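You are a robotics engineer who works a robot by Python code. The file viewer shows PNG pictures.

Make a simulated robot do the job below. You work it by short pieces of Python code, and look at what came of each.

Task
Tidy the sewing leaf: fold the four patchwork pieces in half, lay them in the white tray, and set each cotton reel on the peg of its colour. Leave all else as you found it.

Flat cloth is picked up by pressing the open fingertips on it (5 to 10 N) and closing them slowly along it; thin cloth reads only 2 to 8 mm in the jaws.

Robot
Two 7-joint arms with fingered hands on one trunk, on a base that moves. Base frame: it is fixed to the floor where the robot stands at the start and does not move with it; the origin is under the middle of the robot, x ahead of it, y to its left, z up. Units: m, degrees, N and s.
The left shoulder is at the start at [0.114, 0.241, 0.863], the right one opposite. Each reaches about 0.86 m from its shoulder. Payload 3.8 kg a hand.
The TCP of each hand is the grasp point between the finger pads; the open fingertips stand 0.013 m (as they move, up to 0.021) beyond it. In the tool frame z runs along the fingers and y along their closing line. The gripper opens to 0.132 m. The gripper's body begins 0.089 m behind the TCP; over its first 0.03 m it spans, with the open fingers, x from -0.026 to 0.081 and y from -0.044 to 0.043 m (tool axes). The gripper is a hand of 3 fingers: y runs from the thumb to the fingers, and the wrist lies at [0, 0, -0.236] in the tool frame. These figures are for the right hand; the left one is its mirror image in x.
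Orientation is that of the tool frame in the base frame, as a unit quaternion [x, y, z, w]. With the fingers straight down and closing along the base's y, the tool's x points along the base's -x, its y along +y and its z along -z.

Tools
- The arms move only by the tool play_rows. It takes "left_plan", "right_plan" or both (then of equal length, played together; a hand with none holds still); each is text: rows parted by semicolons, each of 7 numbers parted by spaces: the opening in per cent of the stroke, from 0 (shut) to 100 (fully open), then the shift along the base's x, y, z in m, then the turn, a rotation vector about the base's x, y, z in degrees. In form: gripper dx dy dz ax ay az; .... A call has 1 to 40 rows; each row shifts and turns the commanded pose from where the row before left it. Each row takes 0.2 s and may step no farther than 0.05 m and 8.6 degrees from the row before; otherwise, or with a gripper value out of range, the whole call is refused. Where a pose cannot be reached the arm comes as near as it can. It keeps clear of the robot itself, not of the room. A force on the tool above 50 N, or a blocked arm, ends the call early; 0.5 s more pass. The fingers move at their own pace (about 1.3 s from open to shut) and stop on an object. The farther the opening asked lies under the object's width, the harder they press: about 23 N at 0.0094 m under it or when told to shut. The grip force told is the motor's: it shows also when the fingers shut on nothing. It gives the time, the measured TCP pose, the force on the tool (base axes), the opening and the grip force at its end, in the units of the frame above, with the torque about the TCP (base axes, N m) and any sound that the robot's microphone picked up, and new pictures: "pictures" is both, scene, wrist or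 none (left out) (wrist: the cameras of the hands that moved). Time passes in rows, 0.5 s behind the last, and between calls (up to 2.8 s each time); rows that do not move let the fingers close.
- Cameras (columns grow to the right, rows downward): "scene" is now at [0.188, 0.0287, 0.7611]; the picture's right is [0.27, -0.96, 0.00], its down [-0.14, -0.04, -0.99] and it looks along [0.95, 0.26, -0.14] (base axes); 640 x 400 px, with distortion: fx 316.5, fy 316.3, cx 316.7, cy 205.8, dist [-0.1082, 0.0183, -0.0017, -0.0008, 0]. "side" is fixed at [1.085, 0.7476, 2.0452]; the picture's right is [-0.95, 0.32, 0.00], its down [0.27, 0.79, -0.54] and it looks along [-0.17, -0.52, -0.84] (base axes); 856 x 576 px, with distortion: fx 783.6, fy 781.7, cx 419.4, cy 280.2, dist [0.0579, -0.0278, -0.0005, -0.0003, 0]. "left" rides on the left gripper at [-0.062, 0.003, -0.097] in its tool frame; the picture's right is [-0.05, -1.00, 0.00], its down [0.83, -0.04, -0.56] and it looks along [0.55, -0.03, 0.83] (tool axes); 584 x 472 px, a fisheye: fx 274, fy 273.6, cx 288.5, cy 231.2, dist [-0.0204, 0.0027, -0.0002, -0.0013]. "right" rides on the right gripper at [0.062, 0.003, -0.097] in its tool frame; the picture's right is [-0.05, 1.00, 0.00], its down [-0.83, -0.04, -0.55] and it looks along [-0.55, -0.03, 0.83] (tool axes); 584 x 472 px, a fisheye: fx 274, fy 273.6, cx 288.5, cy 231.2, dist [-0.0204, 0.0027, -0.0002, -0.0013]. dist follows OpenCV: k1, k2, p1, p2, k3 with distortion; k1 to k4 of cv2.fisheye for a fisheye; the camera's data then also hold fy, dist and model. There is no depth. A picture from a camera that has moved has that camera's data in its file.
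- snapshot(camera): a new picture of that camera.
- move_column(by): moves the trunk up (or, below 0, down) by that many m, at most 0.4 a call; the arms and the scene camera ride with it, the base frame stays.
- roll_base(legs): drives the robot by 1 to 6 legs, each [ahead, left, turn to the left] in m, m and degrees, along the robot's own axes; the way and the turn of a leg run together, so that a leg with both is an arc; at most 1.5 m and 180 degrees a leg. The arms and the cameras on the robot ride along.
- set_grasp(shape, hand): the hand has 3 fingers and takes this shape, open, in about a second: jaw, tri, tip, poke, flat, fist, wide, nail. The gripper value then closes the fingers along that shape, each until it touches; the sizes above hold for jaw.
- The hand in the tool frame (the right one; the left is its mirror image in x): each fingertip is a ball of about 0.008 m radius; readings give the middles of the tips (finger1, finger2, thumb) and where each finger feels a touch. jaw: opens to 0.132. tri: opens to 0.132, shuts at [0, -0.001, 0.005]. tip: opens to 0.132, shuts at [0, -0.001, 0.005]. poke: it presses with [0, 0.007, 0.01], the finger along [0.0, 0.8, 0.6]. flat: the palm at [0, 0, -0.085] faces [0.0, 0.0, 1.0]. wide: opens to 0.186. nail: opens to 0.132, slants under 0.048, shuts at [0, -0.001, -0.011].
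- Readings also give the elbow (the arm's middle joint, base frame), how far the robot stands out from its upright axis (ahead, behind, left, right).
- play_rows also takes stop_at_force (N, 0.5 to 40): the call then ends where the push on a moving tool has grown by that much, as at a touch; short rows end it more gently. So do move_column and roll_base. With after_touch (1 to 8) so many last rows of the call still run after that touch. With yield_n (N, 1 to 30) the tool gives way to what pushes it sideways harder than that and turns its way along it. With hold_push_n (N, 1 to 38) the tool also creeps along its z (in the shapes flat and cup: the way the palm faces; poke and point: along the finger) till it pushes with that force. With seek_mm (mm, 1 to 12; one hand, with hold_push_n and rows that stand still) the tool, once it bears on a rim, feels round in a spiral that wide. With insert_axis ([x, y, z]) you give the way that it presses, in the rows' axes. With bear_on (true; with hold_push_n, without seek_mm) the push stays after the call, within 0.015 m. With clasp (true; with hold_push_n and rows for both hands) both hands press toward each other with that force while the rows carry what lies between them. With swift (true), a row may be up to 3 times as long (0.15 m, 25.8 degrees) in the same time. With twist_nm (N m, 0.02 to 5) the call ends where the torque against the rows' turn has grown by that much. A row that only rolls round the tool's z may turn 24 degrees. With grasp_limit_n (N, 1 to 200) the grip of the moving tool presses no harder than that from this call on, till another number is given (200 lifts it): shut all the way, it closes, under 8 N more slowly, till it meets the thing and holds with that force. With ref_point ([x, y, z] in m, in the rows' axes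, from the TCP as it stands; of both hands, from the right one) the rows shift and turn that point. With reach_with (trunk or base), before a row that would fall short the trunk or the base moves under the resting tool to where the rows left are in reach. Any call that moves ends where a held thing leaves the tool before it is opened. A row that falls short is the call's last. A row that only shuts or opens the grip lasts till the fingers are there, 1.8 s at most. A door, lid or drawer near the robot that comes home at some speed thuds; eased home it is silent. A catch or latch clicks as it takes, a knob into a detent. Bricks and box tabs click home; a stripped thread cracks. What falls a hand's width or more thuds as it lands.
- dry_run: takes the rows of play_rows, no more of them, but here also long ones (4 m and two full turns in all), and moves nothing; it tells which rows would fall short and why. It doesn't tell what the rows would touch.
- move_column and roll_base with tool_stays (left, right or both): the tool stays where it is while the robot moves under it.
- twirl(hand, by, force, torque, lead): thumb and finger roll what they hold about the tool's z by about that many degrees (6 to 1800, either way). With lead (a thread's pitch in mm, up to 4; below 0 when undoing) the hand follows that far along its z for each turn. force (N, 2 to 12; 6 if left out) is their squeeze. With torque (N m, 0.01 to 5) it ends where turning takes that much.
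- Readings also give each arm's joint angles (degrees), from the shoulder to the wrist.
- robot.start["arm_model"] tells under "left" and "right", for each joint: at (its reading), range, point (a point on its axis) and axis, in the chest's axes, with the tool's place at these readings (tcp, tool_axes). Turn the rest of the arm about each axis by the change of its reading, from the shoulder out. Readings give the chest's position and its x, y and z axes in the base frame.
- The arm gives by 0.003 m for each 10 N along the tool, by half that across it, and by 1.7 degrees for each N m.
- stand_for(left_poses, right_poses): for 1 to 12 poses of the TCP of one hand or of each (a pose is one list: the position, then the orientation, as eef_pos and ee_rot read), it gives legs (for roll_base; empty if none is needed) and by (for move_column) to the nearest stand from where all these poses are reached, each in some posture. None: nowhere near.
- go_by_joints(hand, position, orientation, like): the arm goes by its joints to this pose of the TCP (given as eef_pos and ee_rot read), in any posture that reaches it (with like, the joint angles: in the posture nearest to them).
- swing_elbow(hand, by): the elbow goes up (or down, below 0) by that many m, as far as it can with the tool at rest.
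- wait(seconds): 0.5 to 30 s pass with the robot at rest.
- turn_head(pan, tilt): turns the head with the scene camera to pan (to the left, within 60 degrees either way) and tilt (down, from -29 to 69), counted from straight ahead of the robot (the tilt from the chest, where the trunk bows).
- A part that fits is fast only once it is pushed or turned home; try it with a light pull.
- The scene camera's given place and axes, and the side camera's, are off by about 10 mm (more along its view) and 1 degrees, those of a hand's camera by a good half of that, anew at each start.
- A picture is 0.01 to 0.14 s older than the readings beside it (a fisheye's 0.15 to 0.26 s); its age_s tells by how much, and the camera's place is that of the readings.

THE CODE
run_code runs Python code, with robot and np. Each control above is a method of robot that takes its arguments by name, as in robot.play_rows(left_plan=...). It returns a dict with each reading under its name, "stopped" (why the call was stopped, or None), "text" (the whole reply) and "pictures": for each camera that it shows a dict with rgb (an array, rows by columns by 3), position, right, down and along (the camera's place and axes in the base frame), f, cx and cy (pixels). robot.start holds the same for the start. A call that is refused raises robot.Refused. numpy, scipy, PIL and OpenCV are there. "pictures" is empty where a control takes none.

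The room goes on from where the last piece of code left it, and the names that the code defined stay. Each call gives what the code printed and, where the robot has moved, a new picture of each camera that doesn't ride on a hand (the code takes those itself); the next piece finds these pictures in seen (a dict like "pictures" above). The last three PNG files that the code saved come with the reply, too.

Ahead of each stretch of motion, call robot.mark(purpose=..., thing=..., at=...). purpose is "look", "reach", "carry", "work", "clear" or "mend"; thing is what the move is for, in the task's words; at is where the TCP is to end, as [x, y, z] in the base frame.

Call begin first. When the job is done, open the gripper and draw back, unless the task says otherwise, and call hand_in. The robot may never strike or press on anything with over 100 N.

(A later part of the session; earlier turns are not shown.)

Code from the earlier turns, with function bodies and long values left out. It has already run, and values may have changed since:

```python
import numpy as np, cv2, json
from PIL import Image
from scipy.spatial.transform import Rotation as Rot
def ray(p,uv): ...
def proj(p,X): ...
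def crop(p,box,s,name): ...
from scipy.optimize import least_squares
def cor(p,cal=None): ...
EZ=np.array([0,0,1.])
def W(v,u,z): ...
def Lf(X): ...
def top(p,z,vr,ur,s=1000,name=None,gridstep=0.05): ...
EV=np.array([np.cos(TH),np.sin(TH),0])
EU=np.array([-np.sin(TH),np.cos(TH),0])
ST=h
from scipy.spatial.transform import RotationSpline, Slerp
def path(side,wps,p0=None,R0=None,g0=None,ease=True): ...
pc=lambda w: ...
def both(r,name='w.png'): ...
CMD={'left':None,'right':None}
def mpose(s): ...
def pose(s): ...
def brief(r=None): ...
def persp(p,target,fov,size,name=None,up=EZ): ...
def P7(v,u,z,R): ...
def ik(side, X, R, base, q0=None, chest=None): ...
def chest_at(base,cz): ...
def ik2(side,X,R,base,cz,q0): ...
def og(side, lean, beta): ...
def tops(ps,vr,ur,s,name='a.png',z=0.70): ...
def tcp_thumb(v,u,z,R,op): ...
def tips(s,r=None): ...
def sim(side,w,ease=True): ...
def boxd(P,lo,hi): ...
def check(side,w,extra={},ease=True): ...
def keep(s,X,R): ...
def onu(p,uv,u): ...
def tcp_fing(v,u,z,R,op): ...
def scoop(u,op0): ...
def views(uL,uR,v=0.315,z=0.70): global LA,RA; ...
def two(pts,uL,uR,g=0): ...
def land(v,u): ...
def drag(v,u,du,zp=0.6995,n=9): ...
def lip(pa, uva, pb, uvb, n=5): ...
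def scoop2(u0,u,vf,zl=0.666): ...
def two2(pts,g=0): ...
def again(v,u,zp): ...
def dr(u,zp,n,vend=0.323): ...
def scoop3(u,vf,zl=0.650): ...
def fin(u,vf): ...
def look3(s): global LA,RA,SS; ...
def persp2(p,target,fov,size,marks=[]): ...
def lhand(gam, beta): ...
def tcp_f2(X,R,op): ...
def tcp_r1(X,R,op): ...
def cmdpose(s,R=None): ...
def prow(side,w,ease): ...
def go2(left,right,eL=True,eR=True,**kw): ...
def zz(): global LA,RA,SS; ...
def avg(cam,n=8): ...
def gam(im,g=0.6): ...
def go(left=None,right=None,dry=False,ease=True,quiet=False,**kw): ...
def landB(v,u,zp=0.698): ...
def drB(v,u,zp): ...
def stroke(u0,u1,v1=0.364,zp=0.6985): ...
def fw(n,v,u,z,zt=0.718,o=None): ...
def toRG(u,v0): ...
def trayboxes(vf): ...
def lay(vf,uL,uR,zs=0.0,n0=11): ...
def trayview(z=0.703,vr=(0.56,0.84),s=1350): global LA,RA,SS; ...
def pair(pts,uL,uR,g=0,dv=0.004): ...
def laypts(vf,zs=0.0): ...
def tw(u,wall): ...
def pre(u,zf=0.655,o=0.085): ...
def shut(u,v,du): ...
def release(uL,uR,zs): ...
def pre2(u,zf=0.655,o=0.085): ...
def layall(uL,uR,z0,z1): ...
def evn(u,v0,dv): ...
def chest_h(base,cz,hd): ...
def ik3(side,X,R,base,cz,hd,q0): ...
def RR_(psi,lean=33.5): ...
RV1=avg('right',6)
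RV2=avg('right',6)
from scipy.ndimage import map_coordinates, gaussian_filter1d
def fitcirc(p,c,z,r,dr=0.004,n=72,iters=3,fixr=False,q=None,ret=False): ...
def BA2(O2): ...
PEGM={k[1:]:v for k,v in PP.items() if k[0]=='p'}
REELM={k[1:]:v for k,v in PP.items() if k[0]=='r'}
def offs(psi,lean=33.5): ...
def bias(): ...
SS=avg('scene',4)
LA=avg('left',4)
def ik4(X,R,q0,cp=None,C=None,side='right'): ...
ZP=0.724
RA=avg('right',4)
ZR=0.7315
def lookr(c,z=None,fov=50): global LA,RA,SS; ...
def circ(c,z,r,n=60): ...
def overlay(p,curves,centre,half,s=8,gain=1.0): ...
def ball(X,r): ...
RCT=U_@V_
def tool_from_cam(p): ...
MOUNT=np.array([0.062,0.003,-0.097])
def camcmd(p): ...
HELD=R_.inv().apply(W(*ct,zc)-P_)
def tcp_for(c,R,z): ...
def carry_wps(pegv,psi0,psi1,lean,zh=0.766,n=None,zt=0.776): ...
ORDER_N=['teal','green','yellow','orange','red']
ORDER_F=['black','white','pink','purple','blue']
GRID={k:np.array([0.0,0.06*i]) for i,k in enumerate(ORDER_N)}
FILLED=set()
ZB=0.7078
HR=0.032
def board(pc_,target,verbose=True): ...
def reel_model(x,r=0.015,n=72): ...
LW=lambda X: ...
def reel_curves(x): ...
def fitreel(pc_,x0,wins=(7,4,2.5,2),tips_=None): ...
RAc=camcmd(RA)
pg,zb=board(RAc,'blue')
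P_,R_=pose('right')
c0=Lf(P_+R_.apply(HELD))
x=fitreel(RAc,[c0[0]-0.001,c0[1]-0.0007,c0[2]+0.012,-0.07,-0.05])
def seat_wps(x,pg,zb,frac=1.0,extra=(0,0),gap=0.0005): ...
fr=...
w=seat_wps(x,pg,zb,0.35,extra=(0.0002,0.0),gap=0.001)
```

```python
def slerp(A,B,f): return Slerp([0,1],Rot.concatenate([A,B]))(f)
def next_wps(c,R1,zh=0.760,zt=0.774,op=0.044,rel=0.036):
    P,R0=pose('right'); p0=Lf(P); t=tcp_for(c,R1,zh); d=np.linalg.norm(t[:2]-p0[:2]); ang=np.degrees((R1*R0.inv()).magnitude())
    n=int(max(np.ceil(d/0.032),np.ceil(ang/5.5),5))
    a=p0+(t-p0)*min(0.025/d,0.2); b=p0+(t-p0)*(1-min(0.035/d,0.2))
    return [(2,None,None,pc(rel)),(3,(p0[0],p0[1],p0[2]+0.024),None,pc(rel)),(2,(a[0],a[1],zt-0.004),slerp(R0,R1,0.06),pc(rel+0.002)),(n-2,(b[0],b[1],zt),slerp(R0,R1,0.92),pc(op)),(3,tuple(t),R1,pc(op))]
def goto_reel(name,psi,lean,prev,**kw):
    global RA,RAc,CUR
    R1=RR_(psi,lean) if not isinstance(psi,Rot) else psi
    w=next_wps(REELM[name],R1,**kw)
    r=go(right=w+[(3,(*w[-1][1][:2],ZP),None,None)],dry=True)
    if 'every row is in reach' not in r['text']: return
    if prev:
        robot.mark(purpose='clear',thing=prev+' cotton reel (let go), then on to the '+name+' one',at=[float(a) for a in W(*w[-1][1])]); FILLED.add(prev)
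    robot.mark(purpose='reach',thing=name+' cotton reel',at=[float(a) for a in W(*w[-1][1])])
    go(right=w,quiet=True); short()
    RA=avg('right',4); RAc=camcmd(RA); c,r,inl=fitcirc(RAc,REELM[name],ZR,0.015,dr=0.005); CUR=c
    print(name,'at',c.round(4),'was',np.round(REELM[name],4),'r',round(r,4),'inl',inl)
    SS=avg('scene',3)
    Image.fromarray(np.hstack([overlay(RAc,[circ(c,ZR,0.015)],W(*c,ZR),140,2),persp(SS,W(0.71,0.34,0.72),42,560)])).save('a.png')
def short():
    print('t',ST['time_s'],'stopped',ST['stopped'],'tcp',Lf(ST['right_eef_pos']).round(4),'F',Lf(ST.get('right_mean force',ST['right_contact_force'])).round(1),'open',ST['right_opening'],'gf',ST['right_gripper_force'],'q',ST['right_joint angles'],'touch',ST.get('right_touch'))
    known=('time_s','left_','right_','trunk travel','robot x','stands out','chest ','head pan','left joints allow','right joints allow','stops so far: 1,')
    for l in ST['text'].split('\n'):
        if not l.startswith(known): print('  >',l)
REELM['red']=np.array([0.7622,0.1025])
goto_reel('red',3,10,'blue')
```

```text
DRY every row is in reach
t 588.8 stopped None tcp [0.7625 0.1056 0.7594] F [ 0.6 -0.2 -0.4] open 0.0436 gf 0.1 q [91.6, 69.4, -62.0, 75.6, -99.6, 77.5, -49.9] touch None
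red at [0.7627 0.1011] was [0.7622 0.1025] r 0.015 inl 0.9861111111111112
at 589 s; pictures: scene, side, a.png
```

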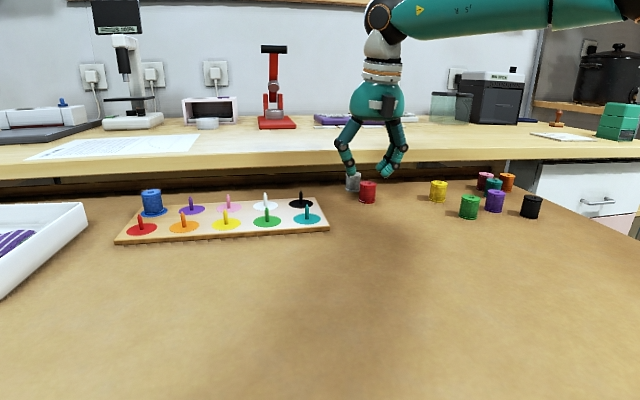

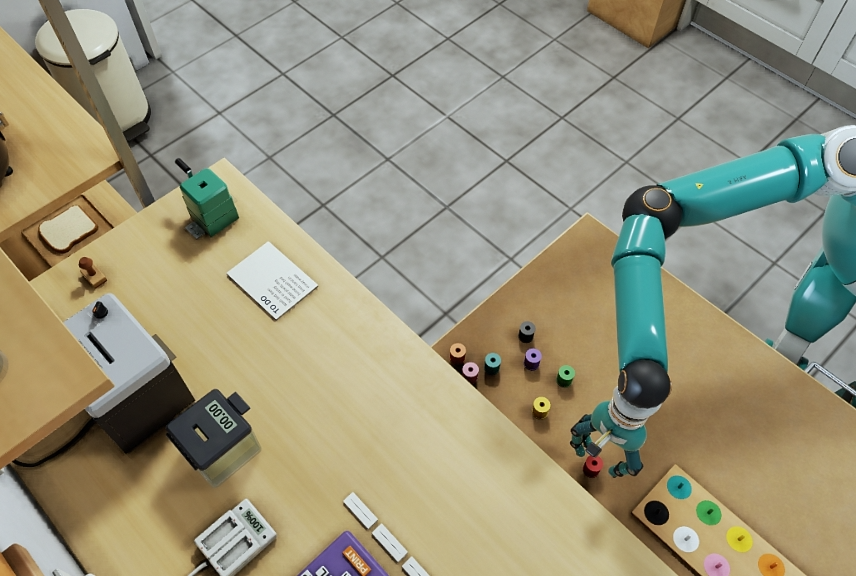

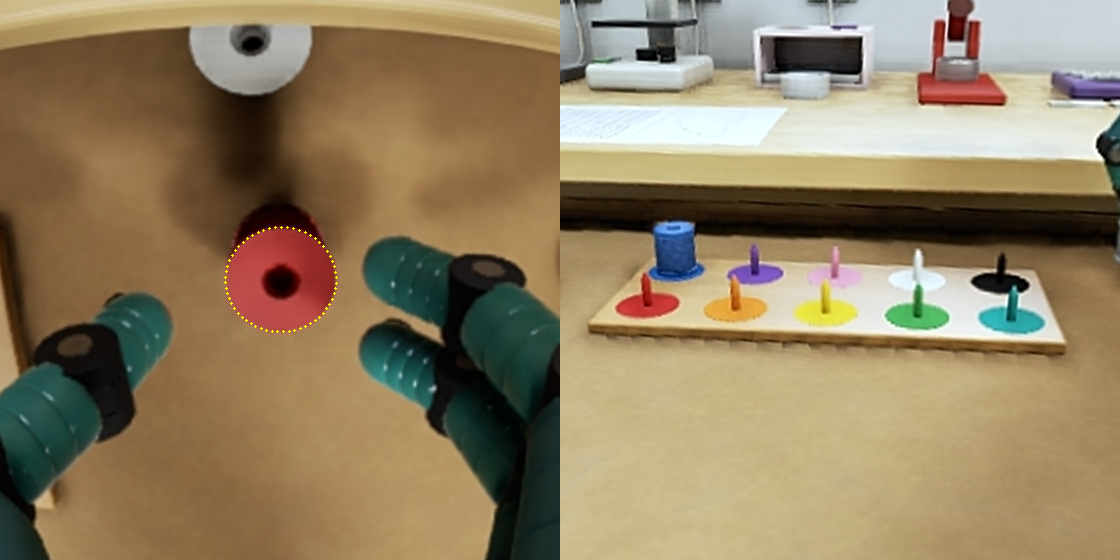

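```python
RDESK1=RAc
def pick(name,opn=0.024,zp=None):
    global RA,RAc,XH
    P,R=pose('right'); t=tcp_for(CUR,R,zp or ZP)
    w=[(5,tuple(t),None,pc(0.037)),(3,None,None,pc(opn)),(1,None,None,None)]
    robot.mark(purpose='reach',thing=name+' cotton reel',at=[float(a) for a in W(*t)])
    go(right=w,quiet=True); short()
    RA=avg('right',3); RAc=camcmd(RA); XH=fitreel(RAc,[CUR[0],CUR[1],ZR,0,0])
    tc=ST.get('right_touch'); ok=ST['right_gripper_force']>1.2 and 0.023<ST['right_opening']<0.029 and tc is not None and sum(a is not None for a in tc)==3
    print('moved mm',((XH[:2]-CUR)*1000).round(1),'ok',ok)
    if not ok: Image.fromarray(overlay(RAc,reel_curves(XH),W(*XH[:3]),85,6,gain=1.6)).save('a.png')
    return ok
def carry(name,psi0,psi1,lean,R1=None,**kw):
    P0,R0=pose('right'); ct,cb,a,D=reel_model(XH); ctT=R0.inv().apply(W(*ct)-P0); aT=R0.inv().apply(W(*a))
    w=carry_wps(PEGM[name],psi0,psi1,lean,**kw)
    r=go(right=w+[(3,(*w[-1][1][:2],0.731),None,None)],dry=True)
    if 'every row is in reach' not in r['text']: return
    robot.mark(purpose='carry',thing=name+' cotton reel',at=[float(a) for a in W(*w[-1][1][:2],0.732)])
    go(right=w,quiet=True); short()
    P,R=pose('right'); a=Lf(R.apply(aT)); aim(name,np.r_[Lf(P+R.apply(ctT)),a[:2]/a[2]])
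def aim(name,x0):
    global RA,RAc,SS,LA,X_,PG_,ZB_
    RA=avg('right',4); RAc=camcmd(RA); SS=avg('scene',4); LA=avg('left',4)
    PG_,ZB_=board(RAc,name,False); X_=fitreel(RAc,x0,wins=(9,6,4,2.5,2)); cb=reel_model(X_)[1]
    print('  bottom - peg mm',((cb[:2]-PG_)*1000).round(1),'height over board',round(cb[2]-ZB_,4))
    Image.fromarray(np.hstack([overlay(RAc,reel_curves(X_)+[circ(PG_,ZB_,0.0207)],W(*cb),70,4,gain=1.5),persp(SS,W(*PG_,0.742),11,560),persp(LA,W(*PG_,0.742),15,560)])).save('a.png')
if pick('red'): carry('red',3,32,10)
```

```text
t 591.8 stopped None tcp [0.7636 0.1041 0.7229] F [-0.  -0.2  0. ] open 0.0251 gf 4.0 q [88.8, 67.4, -62.8, 73.7, -101.1, 73.8, -50.3] touch [[0.0089, 0.0137, 0.0037], [-0.0091, 0.0136, 0.0056], [-0.0006, -0.0127, 0.0042]]
  reel top [0.7619 0.1004 0.7336] bottom [0.7631 0.1011 0.7016] tilt deg (v,u) [-2.2 -1.3] inl top 0.97 bottom 20 / 25
moved mm [-0.8 -0.7] ok True
DRY every row is in reach
t 596.1 stopped None tcp [0.6801 0.4669 0.7648] F [ 0.6 -0.4  0.1] open 0.0221 gf 0.3 q [108.9, 25.3, -67.9, 55.5, -105.9, 81.3, -53.4] touch [[0.0083, 0.0141, 0.005], [-0.0089, 0.014, 0.006], [0.0002, -0.0136, 0.005]]
  peg [0.6806 0.466 ] rot 0.41 dz 0.0002 n 4 cost 0.3
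  reel top [0.6791 0.4648 0.7737] bottom [0.6809 0.4653 0.7418] tilt deg (v,u) [-3.2 -0.9] inl top 0.89 bottom 17 / 24
  bottom - peg mm [ 0.3 -0.6] height over board 0.0337
at 596 s; pictures: scene, side, a.png
```

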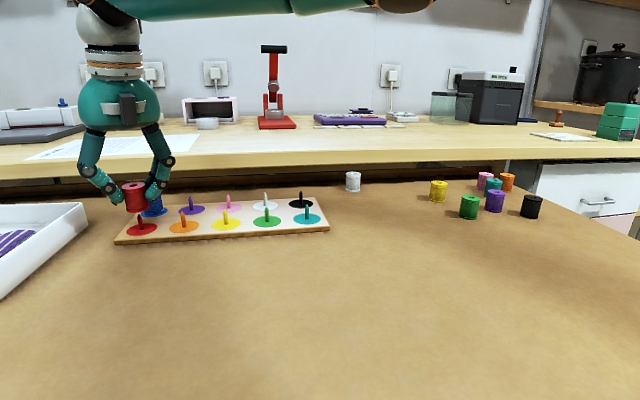

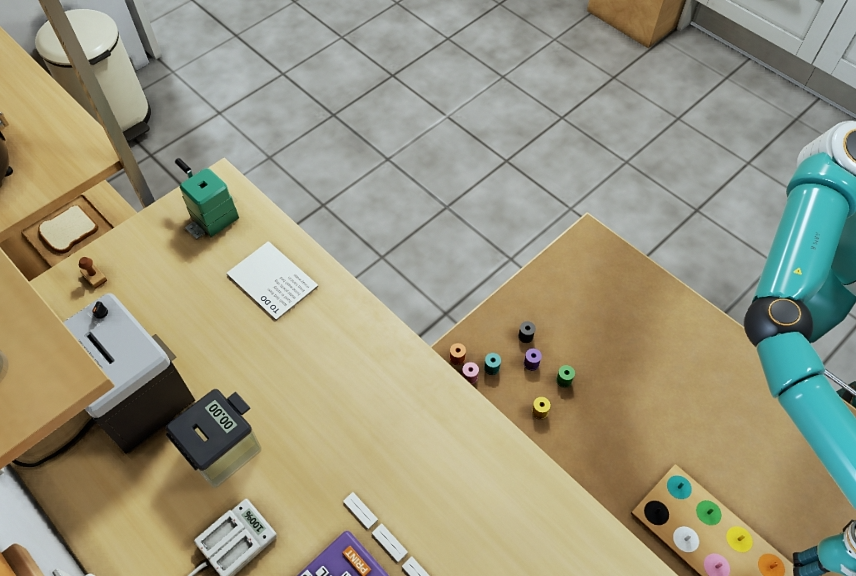

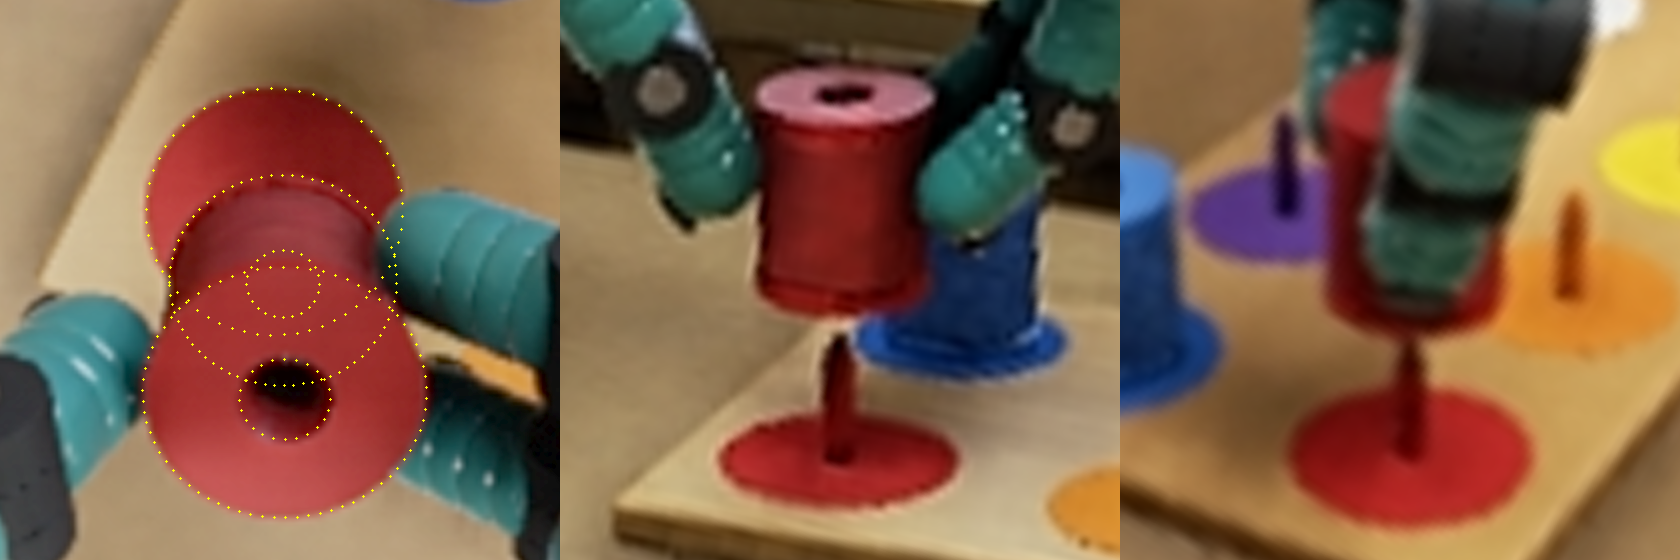

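```python
def seat(name,frac=0.6,extra=(0,0),gap=0.001):
    global RA,RAc,SS,LA
    for fr in (frac,frac/2,0.01):
        w=seat_wps(X_,PG_,ZB_,fr,extra=extra,gap=gap); r=robot.dry_run(right_plan=path('right',w)[0])
        if 'every row is in reach' in r['text']: break
    else: print(r['text'][:400]); return False
    robot.mark(purpose='carry',thing=name+' cotton reel',at=[float(a) for a in W(*w[-1][1])])
    go(right=w,stop_at_force=3,quiet=True); short()
    if CMD['right'] is None: CMD['right']=cmdpose('right',w[0][2])
    RA=avg('right',4); RAc=camcmd(RA); SS=avg('scene',4); LA=avg('left',4)
    x=fitreel(RAc,[PG_[0],PG_[1],ZB_+HR+0.001,X_[3]*(1-fr),X_[4]*(1-fr)]); cb=reel_model(x)[1]
    e=(cb[:2]-PG_)*1000; print('  seated: bottom - peg mm',e.round(1),'height over board',round(cb[2]-ZB_,4))
    Image.fromarray(np.hstack([overlay(RAc,reel_curves(x)+[circ(PG_,ZB_,0.0207)],W(*cb),70,4,gain=1.5),persp(SS,W(*PG_,0.73),11,560),persp(LA,W(*PG_,0.73),15,560)])).save('b.png')
    return ST['stopped'] is None and np.linalg.norm(e)<3 and cb[2]-ZB_<0.005 and np.hypot(*x[3:])<0.12
print(seat('red'))
print(ST['right_fingertips'])
```

```text
t 598.7 stopped None tcp [0.6776 0.469  0.7338] F [0.1 0.6 0.3] open 0.0229 gf 0.6 q [107.4, 22.1, -68.8, 49.5, -105.5, 79.5, -56.5] touch [[0.0085, 0.0131, 0.0049], [-0.0093, 0.0136, 0.0063], [0.0013, -0.0115, 0.0037]]
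  reel top [0.6793 0.4653 0.7414] bottom [0.6823 0.4665 0.7095] tilt deg (v,u) [-5.3 -2.2] inl top 0.93 bottom 15 / 24
  seated: bottom - peg mm [1.6 0.5] height over board 0.0015
True
[[0.0119, 0.0203, 0.0042], [-0.0122, 0.0212, 0.0057], [-0.0001, -0.0209, 0.0055]]
at 599 s; pictures: scene, side, b.png
```

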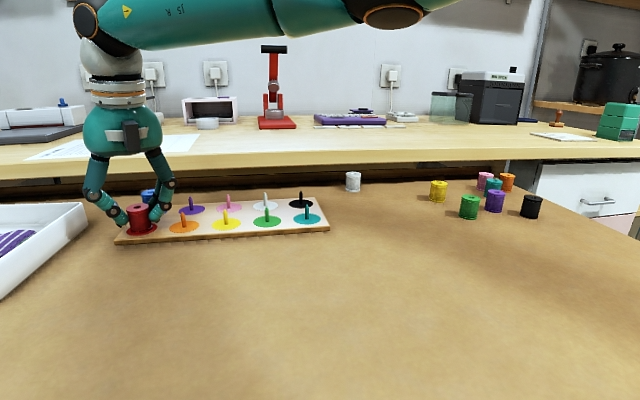

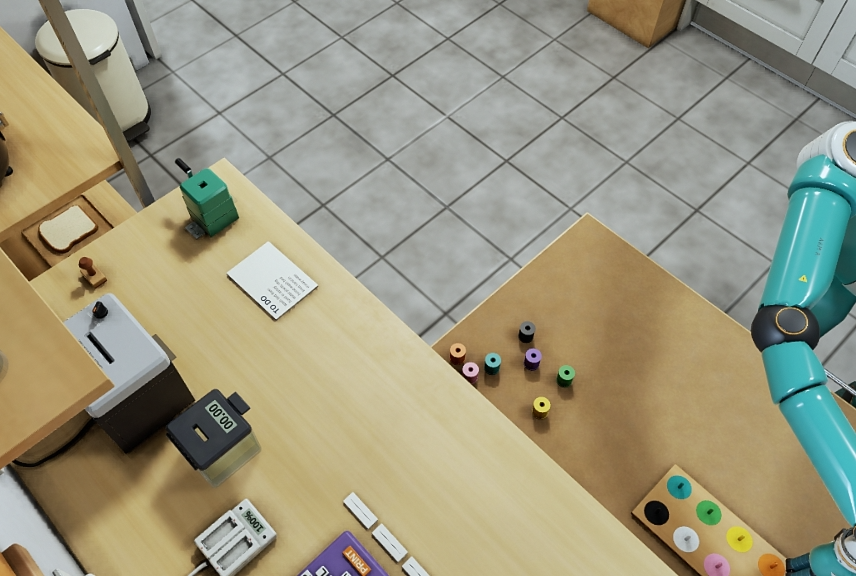

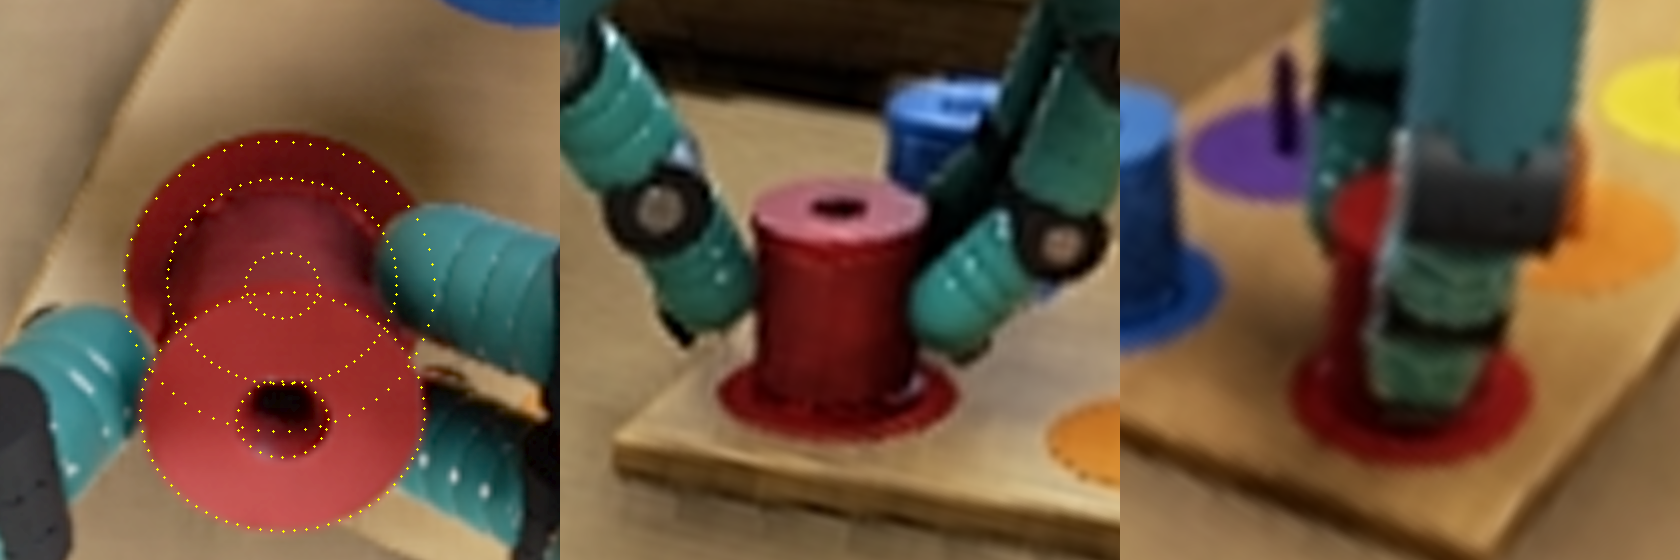

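```python
def vplane(p,vv,ur,zr,s):
    q=cor(p); us=np.arange(ur[1],ur[0],-1/s); zs=np.arange(zr[1],zr[0],-1/s); U,Z=np.meshgrid(us,zs)
    X=vv*EV+U[...,None]*EU+Z[...,None]*EZ; uv=proj(q,X.reshape(-1,3)).reshape(*U.shape,2).astype(np.float32)
    im=cv2.remap(p['rgb'],uv[...,0],uv[...,1],cv2.INTER_CUBIC)
    for z in np.arange(np.ceil(zr[0]*100)/100,zr[1],0.01):
        y=int(round((zr[1]-z)*s)); cv2.line(im,(0,y),(12,y),(255,0,0),1); cv2.putText(im,'%.2f'%z,(14,y+4),0,0.4,(255,0,0),1)
    return im
SS=avg('scene',6)
Image.fromarray(np.hstack([vplane(p,0.826,(0.075,0.145),(0.685,0.805),4500) for p in (RV1,RV2,RDESK1,SS)])).save('a.png')
for p in (RV1,RV2,RDESK1): print(Lf(cor(p)['position']),fitcirc(p,(0.826,0.109),ZR,0.015))
top(RDESK1,0.781,(0.78,0.86),(0.05,0.17),6000,'b.png',gridstep=0.01);
```

```text
[0.6959 0.0724 0.9914] (array([0.8276, 0.109 ]), np.float64(0.015174801192283899), np.float64(0.7638888888888888))
[0.697  0.0738 0.9058] (array([0.8281, 0.1093]), np.float64(0.015467034850240853), np.float64(0.7916666666666666))
[0.8106 0.1053 0.872 ] (array([0.8275, 0.1089]), np.float64(0.01499268815464477), np.float64(0.7361111111111112))
at 599 s; pictures: a.png, b.png
```

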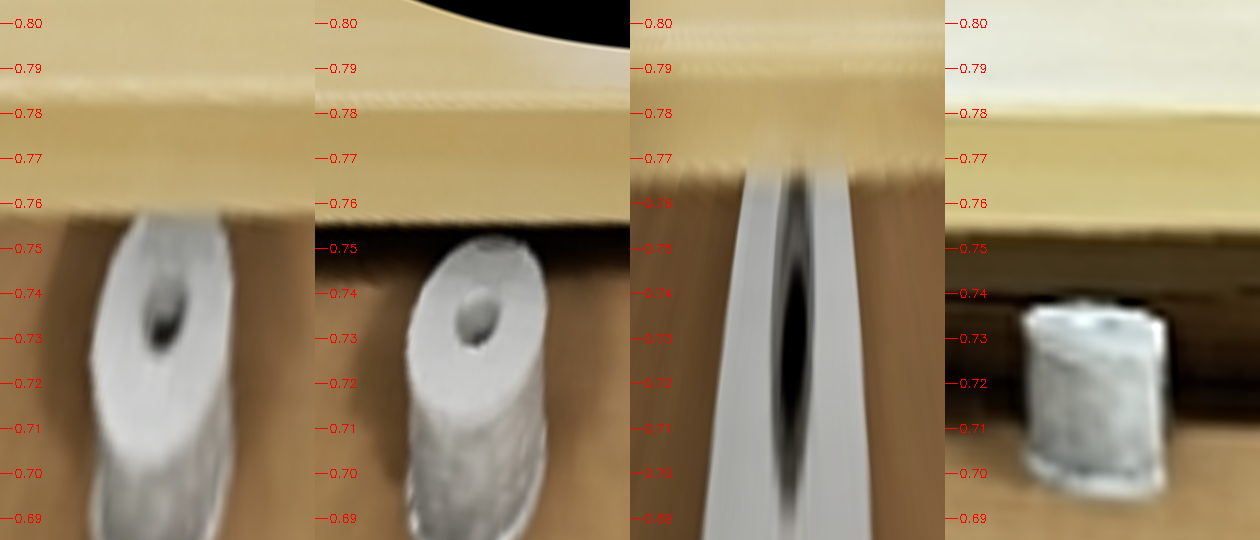

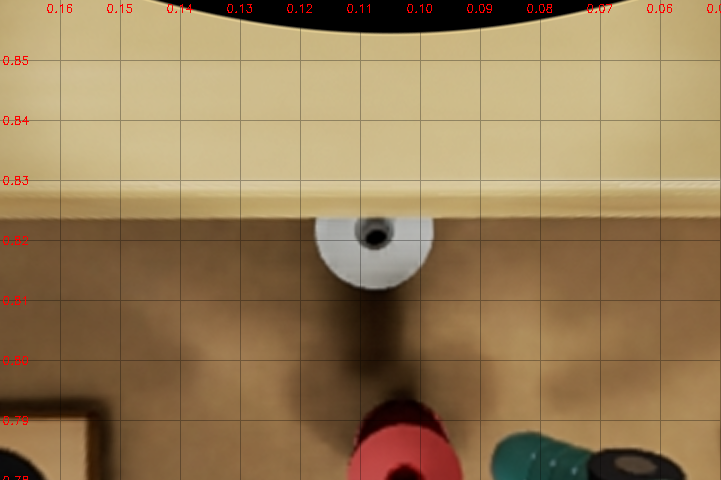

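```python
def toolcam(p):
    q=dict(p); q['position']=MOUNT.copy(); q['right'],q['down'],q['along']=RCT; return cor(q)
crop(RDESK1,(90,160,510,420),3,'a.png'); crop(RA,(90,160,510,420),3,'b.png')
def onx(p,uv,x):
    q=toolcam(p); d=ray(q,uv)[0]; o=q['position']; return (o+d*(x-o[0])/d[0]-[-0.001,0.0012,0]).round(4)
for nm,uv,x in (('f dist',(409,204),0.020),('f mid',(467,251),0.022),('t dist',(190,243),0.008),('t mid',(128,292),0.010)): print(nm,onx(RV2,uv,x))
```

```text
f dist [ 0.021   0.0454 -0.016 ]
f mid [ 0.023   0.0521 -0.0488]
t dist [ 0.009  -0.0402 -0.0178]
t mid [ 0.011  -0.0543 -0.0479]
at 599 s; pictures: a.png, b.png
```

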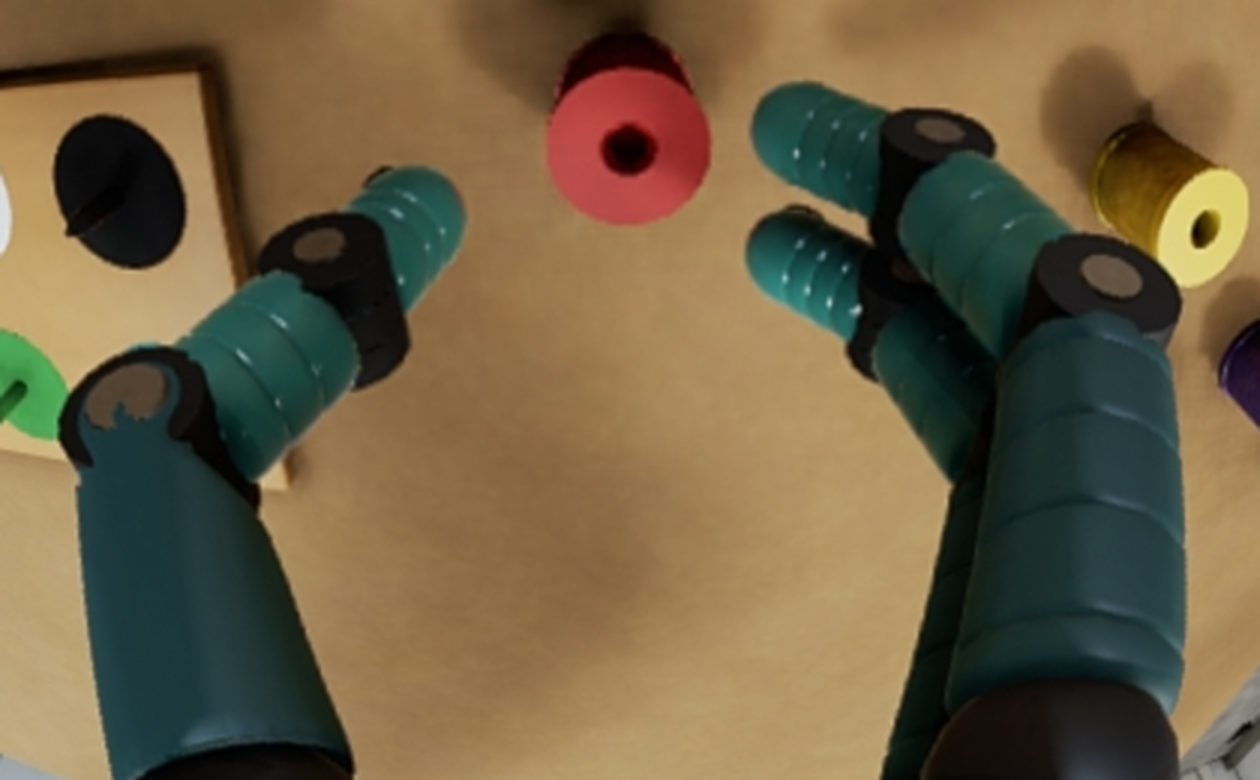

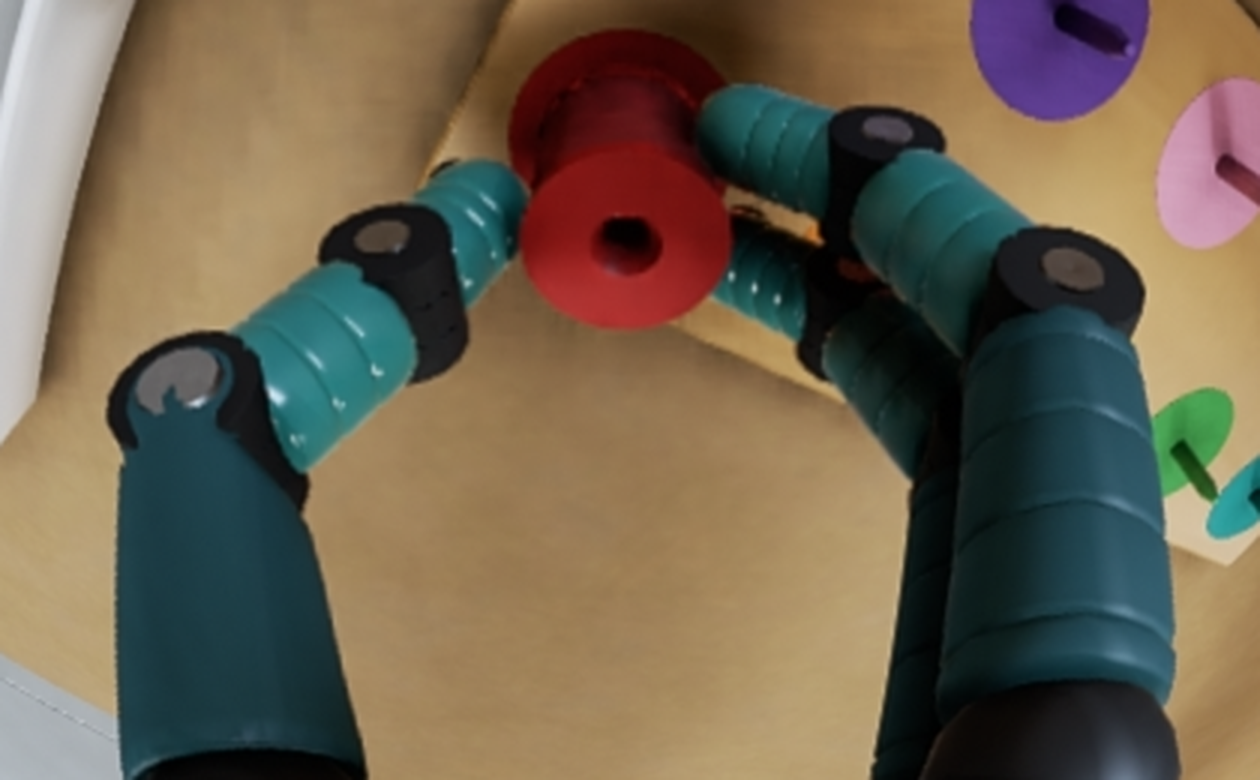

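```python
def handpts(op):
    hh=op/2+0.0082; f=(op-0.025)/0.025; out=[]
    def seg(a,b,ra,rb,nm):
        for t in np.linspace(0,1,8): out.append((np.array(a)*(1-t)+np.array(b)*t,ra*(1-t)+rb*t,nm))
    for x,nm in ((0.012,'far'),(-0.012,'near')):
        tip=(x,hh,0.005); d=(x,0.037+0.009*f,-0.012-0.003*f); m=(x,0.049+0.005*f,-0.044); b=(x,0.032,-0.092)
        seg(tip,d,0.0078,0.009,nm); seg(d,m,0.0098,0.0112,nm); seg(m,b,0.0118,0.0125,nm)
        for dx in(-0.006,0.006): out.append((np.array([x+dx,hh+0.002,0.0138]),0.001,nm+'nail'))
    tip=(0,-hh,0.004); d=(0,-0.032-0.009*f,-0.014-0.002*f); m=(0,-0.049-0.006*f,-0.044); b=(0,-0.032,-0.092)
    seg(tip,d,0.0082,0.0095,'thumb'); seg(d,m,0.0102,0.012,'thumb'); seg(m,b,0.0125,0.013,'thumb')
    for dx in(-0.006,0.006): out.append((np.array([dx,-hh-0.003,0.0128]),0.001,'thumbnail'))
    for x in(-0.026,0.081):
        for y in(-0.044,0.044):
            for z in(-0.089,-0.119): out.append((np.array([x,y if x<0 else y/2,z]),0.0,'body'))
    return np.array([o[0] for o in out]),np.array([o[1] for o in out]),[o[2] for o in out]
def clear(t,R,op,cyl={}):
    X,r,nm=handpts(op); P=Lf(W(*t)+R.apply(X)); res={}
    d=boxd(P,(0.8278,-0.9,0.754),(1.5,1.5,0.782))-r; res['desk']=(round(d.min(),4),nm[d.argmin()])
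    d=P[:,2]-r-0.699; res['mat']=(round(d.min(),4),nm[d.argmin()])
    d=boxd(P,(0.651,0.196,0.6),(0.773,0.494,0.708))-r; res['board']=(round(d.min(),4),nm[d.argmin()])
    for k,(c,rad,zt) in cyl.items():
        d=np.hypot(np.maximum(np.linalg.norm(P[:,:2]-c,axis=1)-rad,0),np.maximum(P[:,2]-zt,0))-r; res[k]=(round(d.min(),4),nm[d.argmin()])
    return {k:(float(v[0]),v[1]) for k,v in res.items() if v[0]<0.012}
WH=np.array([0.8277,0.109])
for lean in (30,35,40,45,50):
    for psi,gam in ((0,0),(-10,0),(-18,0),(0,-8),(0,8)):
        R=RR_(psi,lean)*Rot.from_rotvec([0,0,np.radians(gam)])
        X,r,nm=handpts(0.025); zt=0.699+0.0012-(R.apply(X)[:,2]-r).min()
        o=Lf(R.apply([0,0.0012,0.0045])); t=(WH[0]-o[0],WH[1]-o[1],zt)
        print(lean,psi,gam,'zt',round(zt,4),'tip z',(zt+R.apply([[.012,.021,.005],[-.012,.021,.005],[0,-.021,.004]])[:,2]).round(4),clear(t,R,0.025)['desk'] if 'desk' in clear(t,R,0.025) else '>12',clear(t,R,0.04).get('desk'))
```

```text
30 0 0 zt 0.7222 tip z [0.7238 0.7118 0.7187] (-0.0044, 'far') (-0.0044, 'far')
30 -10 0 zt 0.7222 tip z [0.7238 0.7118 0.7187] (0.0001, 'thumb') (-0.0006, 'thumb')
30 -18 0 zt 0.7222 tip z [0.7238 0.7118 0.7187] (-0.0063, 'thumb') (-0.0074, 'thumb')
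30 0 -8 zt 0.7205 tip z [0.7236 0.7117 0.7156] (-0.0085, 'far') (-0.0092, 'far')
30 0 8 zt 0.7236 tip z [0.7238 0.7119 0.7216] (0.0007, 'far') (0.0003, 'thumb')
35 0 0 zt 0.7228 tip z [0.7256 0.7118 0.7196] (-0.0021, 'far') (-0.002, 'far')
35 -10 0 zt 0.7228 tip z [0.7256 0.7118 0.7196] (0.0028, 'thumb') (0.0022, 'thumb')
35 -18 0 zt 0.7228 tip z [0.7256 0.7118 0.7196] (-0.0033, 'thumb') (-0.0044, 'thumb')
35 0 -8 zt 0.7209 tip z [0.7253 0.7117 0.716 ] (-0.0069, 'far') (-0.0072, 'far')
35 0 8 zt 0.7245 tip z [0.7256 0.712  0.7229] (0.0026, 'far') (0.0025, 'thumb')
40 0 0 zt 0.7233 tip z [0.7272 0.7118 0.7203] (-0.0002, 'far') (-0.0002, 'far')
40 -10 0 zt 0.7233 tip z [0.7272 0.7118 0.7203] (0.005, 'far') (0.0048, 'thumb')
40 -18 0 zt 0.7233 tip z [0.7272 0.7118 0.7203] (-0.0004, 'thumb') (-0.0015, 'thumb')
40 0 -8 zt 0.7212 tip z [0.7269 0.7116 0.7163] (-0.0041, 'far') (-0.0048, 'far')
40 0 8 zt 0.7253 tip z [0.7272 0.7119 0.7241] (0.0042, 'far') (0.0045, 'thumb')
45 0 0 zt 0.7237 tip z [0.7286 0.7117 0.7209] (0.0017, 'far') (0.0018, 'far')
45 -10 0 zt 0.7237 tip z [0.7286 0.7117 0.7209] (0.0064, 'far') (0.007, 'far')
45 -18 0 zt 0.7237 tip z [0.7286 0.7117 0.7209] (0.0024, 'thumb') (0.0014, 'thumb')
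45 0 -8 zt 0.7213 tip z [0.7283 0.7115 0.7164] (-0.0022, 'far') (-0.0027, 'far')
45 0 8 zt 0.7258 tip z [0.7286 0.7118 0.725 ] (0.0057, 'far') (0.0063, 'thumb')
50 0 0 zt 0.7239 tip z [0.7298 0.7115 0.7213] (0.0034, 'far') (0.0034, 'far')
50 -10 0 zt 0.7239 tip z [0.7298 0.7115 0.7213] (0.0075, 'far') (0.0083, 'far')
50 -18 0 zt 0.7239 tip z [0.7298 0.7115 0.7213] (0.0051, 'thumb') (0.0041, 'thumb')
50 0 -8 zt 0.7213 tip z [0.7294 0.7112 0.7165] (0.0001, 'far') (-0.0006, 'far')
50 0 8 zt 0.7261 tip z [0.7298 0.7116 0.7258] (0.0071, 'far') (0.0078, 'far')
at 599 s; pictures: none, as the robot has not moved
```

```python
RW=RR_(-10,39); hd_=np.array([np.cos(np.radians(-10)),np.sin(np.radians(-10))])
REELM['white']=WH
pre_=WH-0.042*hd_
w=next_wps(pre_,RW,zh=0.7295,zt=0.774)
# come down later and from the front
t=np.array(w[-1][1]); w[3]=(w[3][0],(t[0]-0.022,t[1]+0.03,0.770),w[3][2],w[3][3]); w[4]=(5,)+w[4][1:]
cyl={k:(PEGM[k],0.015 if k in FILLED|{'red'} else 0.003,0.74 if k in FILLED|{'red'} else 0.733) for k in PEGM}; cyl.update({'r'+k:(REELM[k],0.015,0.732) for k in REELM if k not in FILLED|{'red'}})
for i,(p,R,op,a,b) in enumerate(sim('right',w)):
    c=clear(Lf(p),R,max(op,0.025),cyl); c.pop('red',None) if i<6 else None
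    if c: print(i,round(a,3),round(b,1),c)
tg=tcp_for(WH,RW,0.724)
go(right=w+[(5,tuple(tg),None,None)],dry=True); print(ik4(tg,RW,[90,70,-70,80,-120,50,-10]),ik4((0.7447,0.2857,0.732),RR_(15,39),[90,70,-70,80,-120,50,-10]))
```

```text
0 0.0 0.0 {'board': (0.0079, 'nearnail')}
1 0.0 0.0 {'board': (0.0078, 'nearnail')}
20 0.012 0.6 {'mat': (0.0117, 'nearnail')}
21 0.005 0.2 {'mat': (0.0074, 'nearnail')}
DRY every row is in reach
(array([  91.3173,   67.1423,  -76.1037,   83.011 , -134.8095,   58.6514,   -9.4652]), 8.580444879727921e-05, 29.19051406294443) (array([  97.314 ,   59.61  ,  -81.1802,   97.394 , -138.5273,   59.1258,  -11.9348]), 0.0007680709655443672, 25.472680749063215)
at 599 s; pictures: scene, side
```

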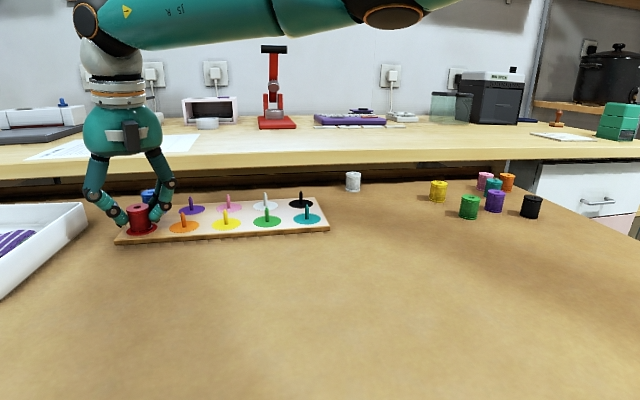

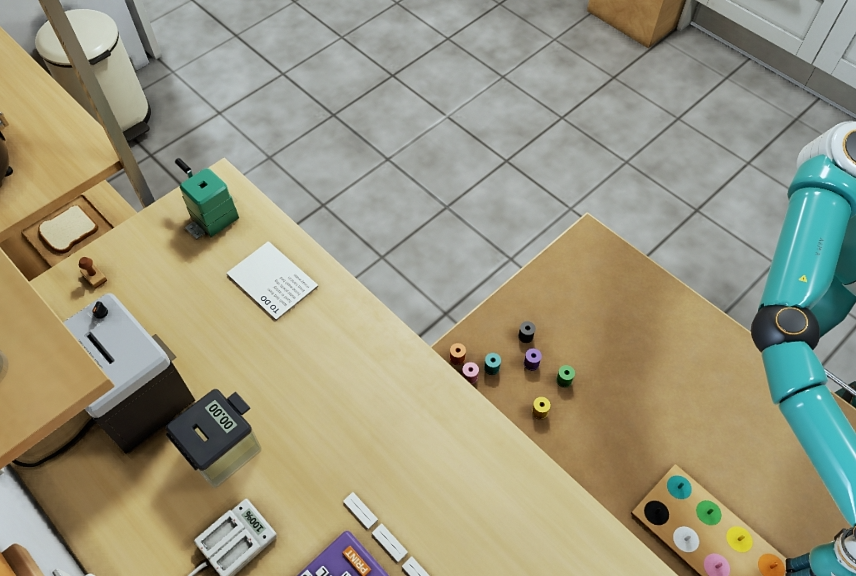

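```python
FILLED.add('red')
robot.mark(purpose='reach',thing='white cotton reel',at=[float(a) for a in W(*tg)])
go(right=w,quiet=True); short(); print('cmd',Lf(pose('right')[0]))
RA=avg('right',5); RAc=camcmd(RA); SS=avg('scene',5); LA=avg('left',5)
print(fitcirc(RAc,WH,ZR,0.015,dr=0.005)); xw=fitreel(RAc,[WH[0],WH[1],ZR,0,0])
Image.fromarray(np.hstack([overlay(RAc,reel_curves(xw),W(*(WH-[0.02,0]),0.72),105,3,gain=1.0),persp(SS,W(0.80,0.11,0.735),14,630)])).save('a.png')
Image.fromarray(np.hstack([persp(SS,W(0.71,0.34,0.72),42,560),persp(LA,W(0.80,0.11,0.735),16,560)])).save('b.png')
```

```text
t 604.3 stopped None tcp [0.7844 0.1197 0.7298] F [-0.3 -0.1  0.1] open 0.0437 gf 0.0 q [84.3, 70.0, -67.4, 94.8, -139.5, 66.3, -6.3] touch None
cmd [0.7855 0.1204 0.7295]
(array([0.8274, 0.1092]), np.float64(0.014865481082189621), np.float64(0.7916666666666666))
  reel top [0.8277 0.1092 0.731 ] bottom [0.8278 0.1092 0.699 ] tilt deg (v,u) [-0.1  0. ] inl top 0.82 bottom 28 / 28
at 604 s; pictures: scene, side, a.png, b.png
```

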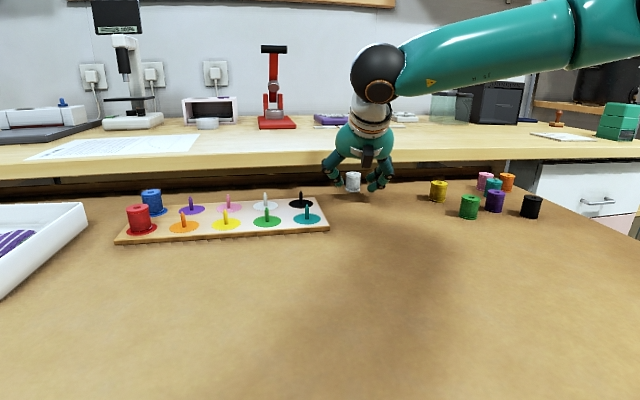

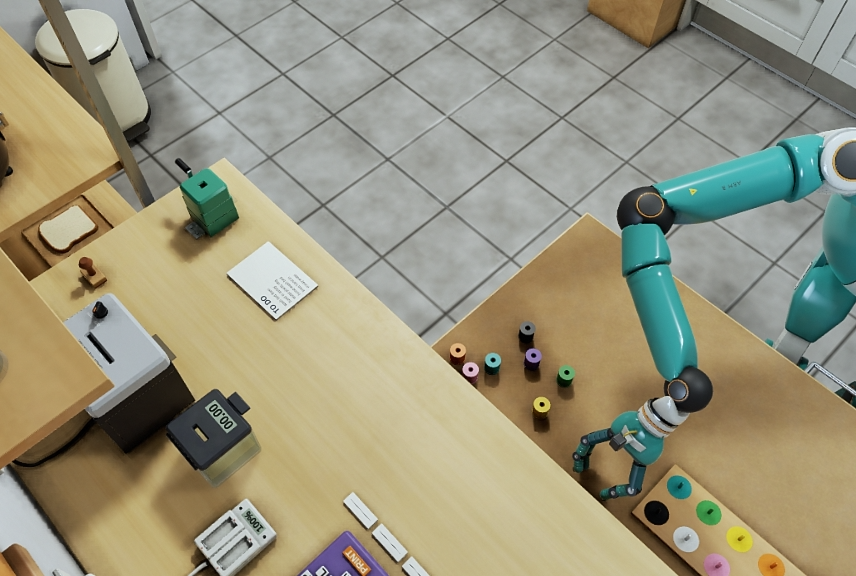

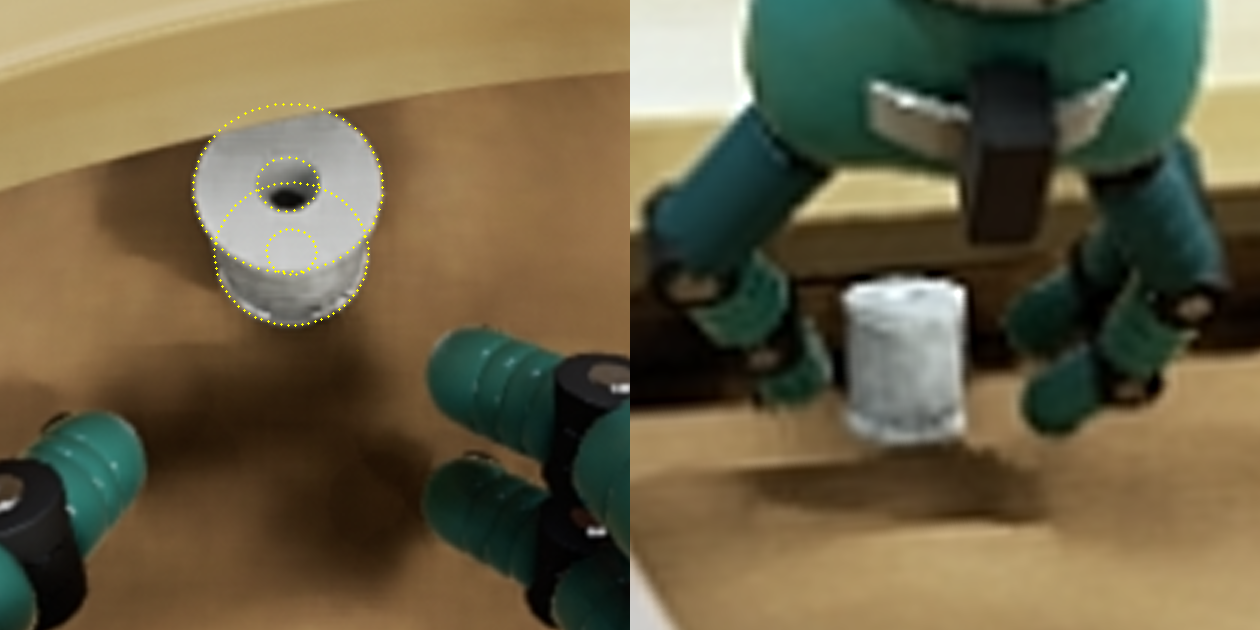

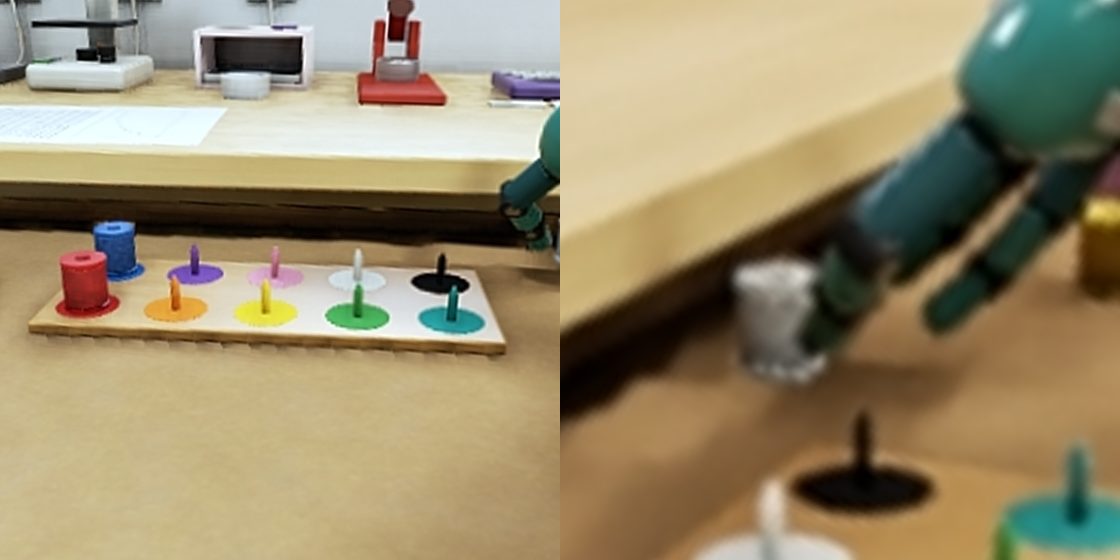

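```python
CUR=xw[:2]; tg=tcp_for(CUR,RW,0.7235); print(tg,clear(tg,RW,0.036))
p0=Lf(pose('right')[0]); mid=(p0+tg)/2; mid[2]=0.7242
w=[(3,tuple(mid),None,pc(0.042)),(4,tuple(tg),None,pc(0.037))]
robot.mark(purpose='reach',thing='white cotton reel',at=[float(a) for a in W(*tg)])
go(right=w,stop_at_force=3,quiet=True); short()
if ST['stopped'] is None:
    RA=avg('right',3); RAc=camcmd(RA); xw=fitreel(RAc,xw); P_,R_=pose('right'); print('offset from aim mm',((xw[:2]-Lf(P_+R_.apply(HELD))[:2])*1000).round(1))
    if np.abs(xw[:2]-Lf(P_+R_.apply(HELD))[:2]).max()<0.002:
        go(right=[(3,None,None,pc(0.0252)),(1,None,None,None)],quiet=True); short(); print(ST['right_fingertips'])
RA=avg('right',4); RAc=camcmd(RA); SS=avg('scene',4); LA=avg('left',4); XH=fitreel(RAc,xw)
Image.fromarray(np.hstack([overlay(RAc,reel_curves(XH),W(*WH,0.72),70,4,gain=1.0),persp(SS,W(0.82,0.11,0.735),12,560),persp(LA,W(0.82,0.11,0.735),14,560)])).save('a.png')
```

```text
[0.8269 0.1133 0.7235] {'desk': (0.0028, 'thumb'), 'mat': (0.0014, 'nearnail')}
t 606.5 stopped None tcp [0.8273 0.1126 0.7228] F [-0.4 -0.2 -1. ] open 0.0367 gf 0.0 q [85.8, 66.2, -67.2, 82.8, -136.9, 61.2, -13.4] touch None
  reel top [0.8275 0.11   0.7297] bottom [0.8174 0.1069 0.6995] tilt deg (v,u) [18.5  5.9] inl top 0.71 bottom 13 / 24
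offset from aim mm [-0.2  0.8]
t 608.2 stopped None tcp [0.827  0.1126 0.723 ] F [ 0.2 -0.   0.2] open 0.0256 gf 3.0 q [85.8, 66.2, -67.2, 82.9, -137.0, 61.2, -13.3] touch [[0.008, 0.0148, 0.0015], [-0.0115, 0.0151, 0.0066], [0.0, -0.0125, 0.003]]
[[0.0124, 0.0196, 0.0055], [-0.0124, 0.0223, 0.0049], [0.0001, -0.0194, 0.0039]]
  reel top [0.825  0.1108 0.7302] bottom [0.8146 0.107  0.7002] tilt deg (v,u) [19.1  7.1] inl top 0.6 bottom 16 / 22
at 608 s; pictures: scene, side, a.png
```

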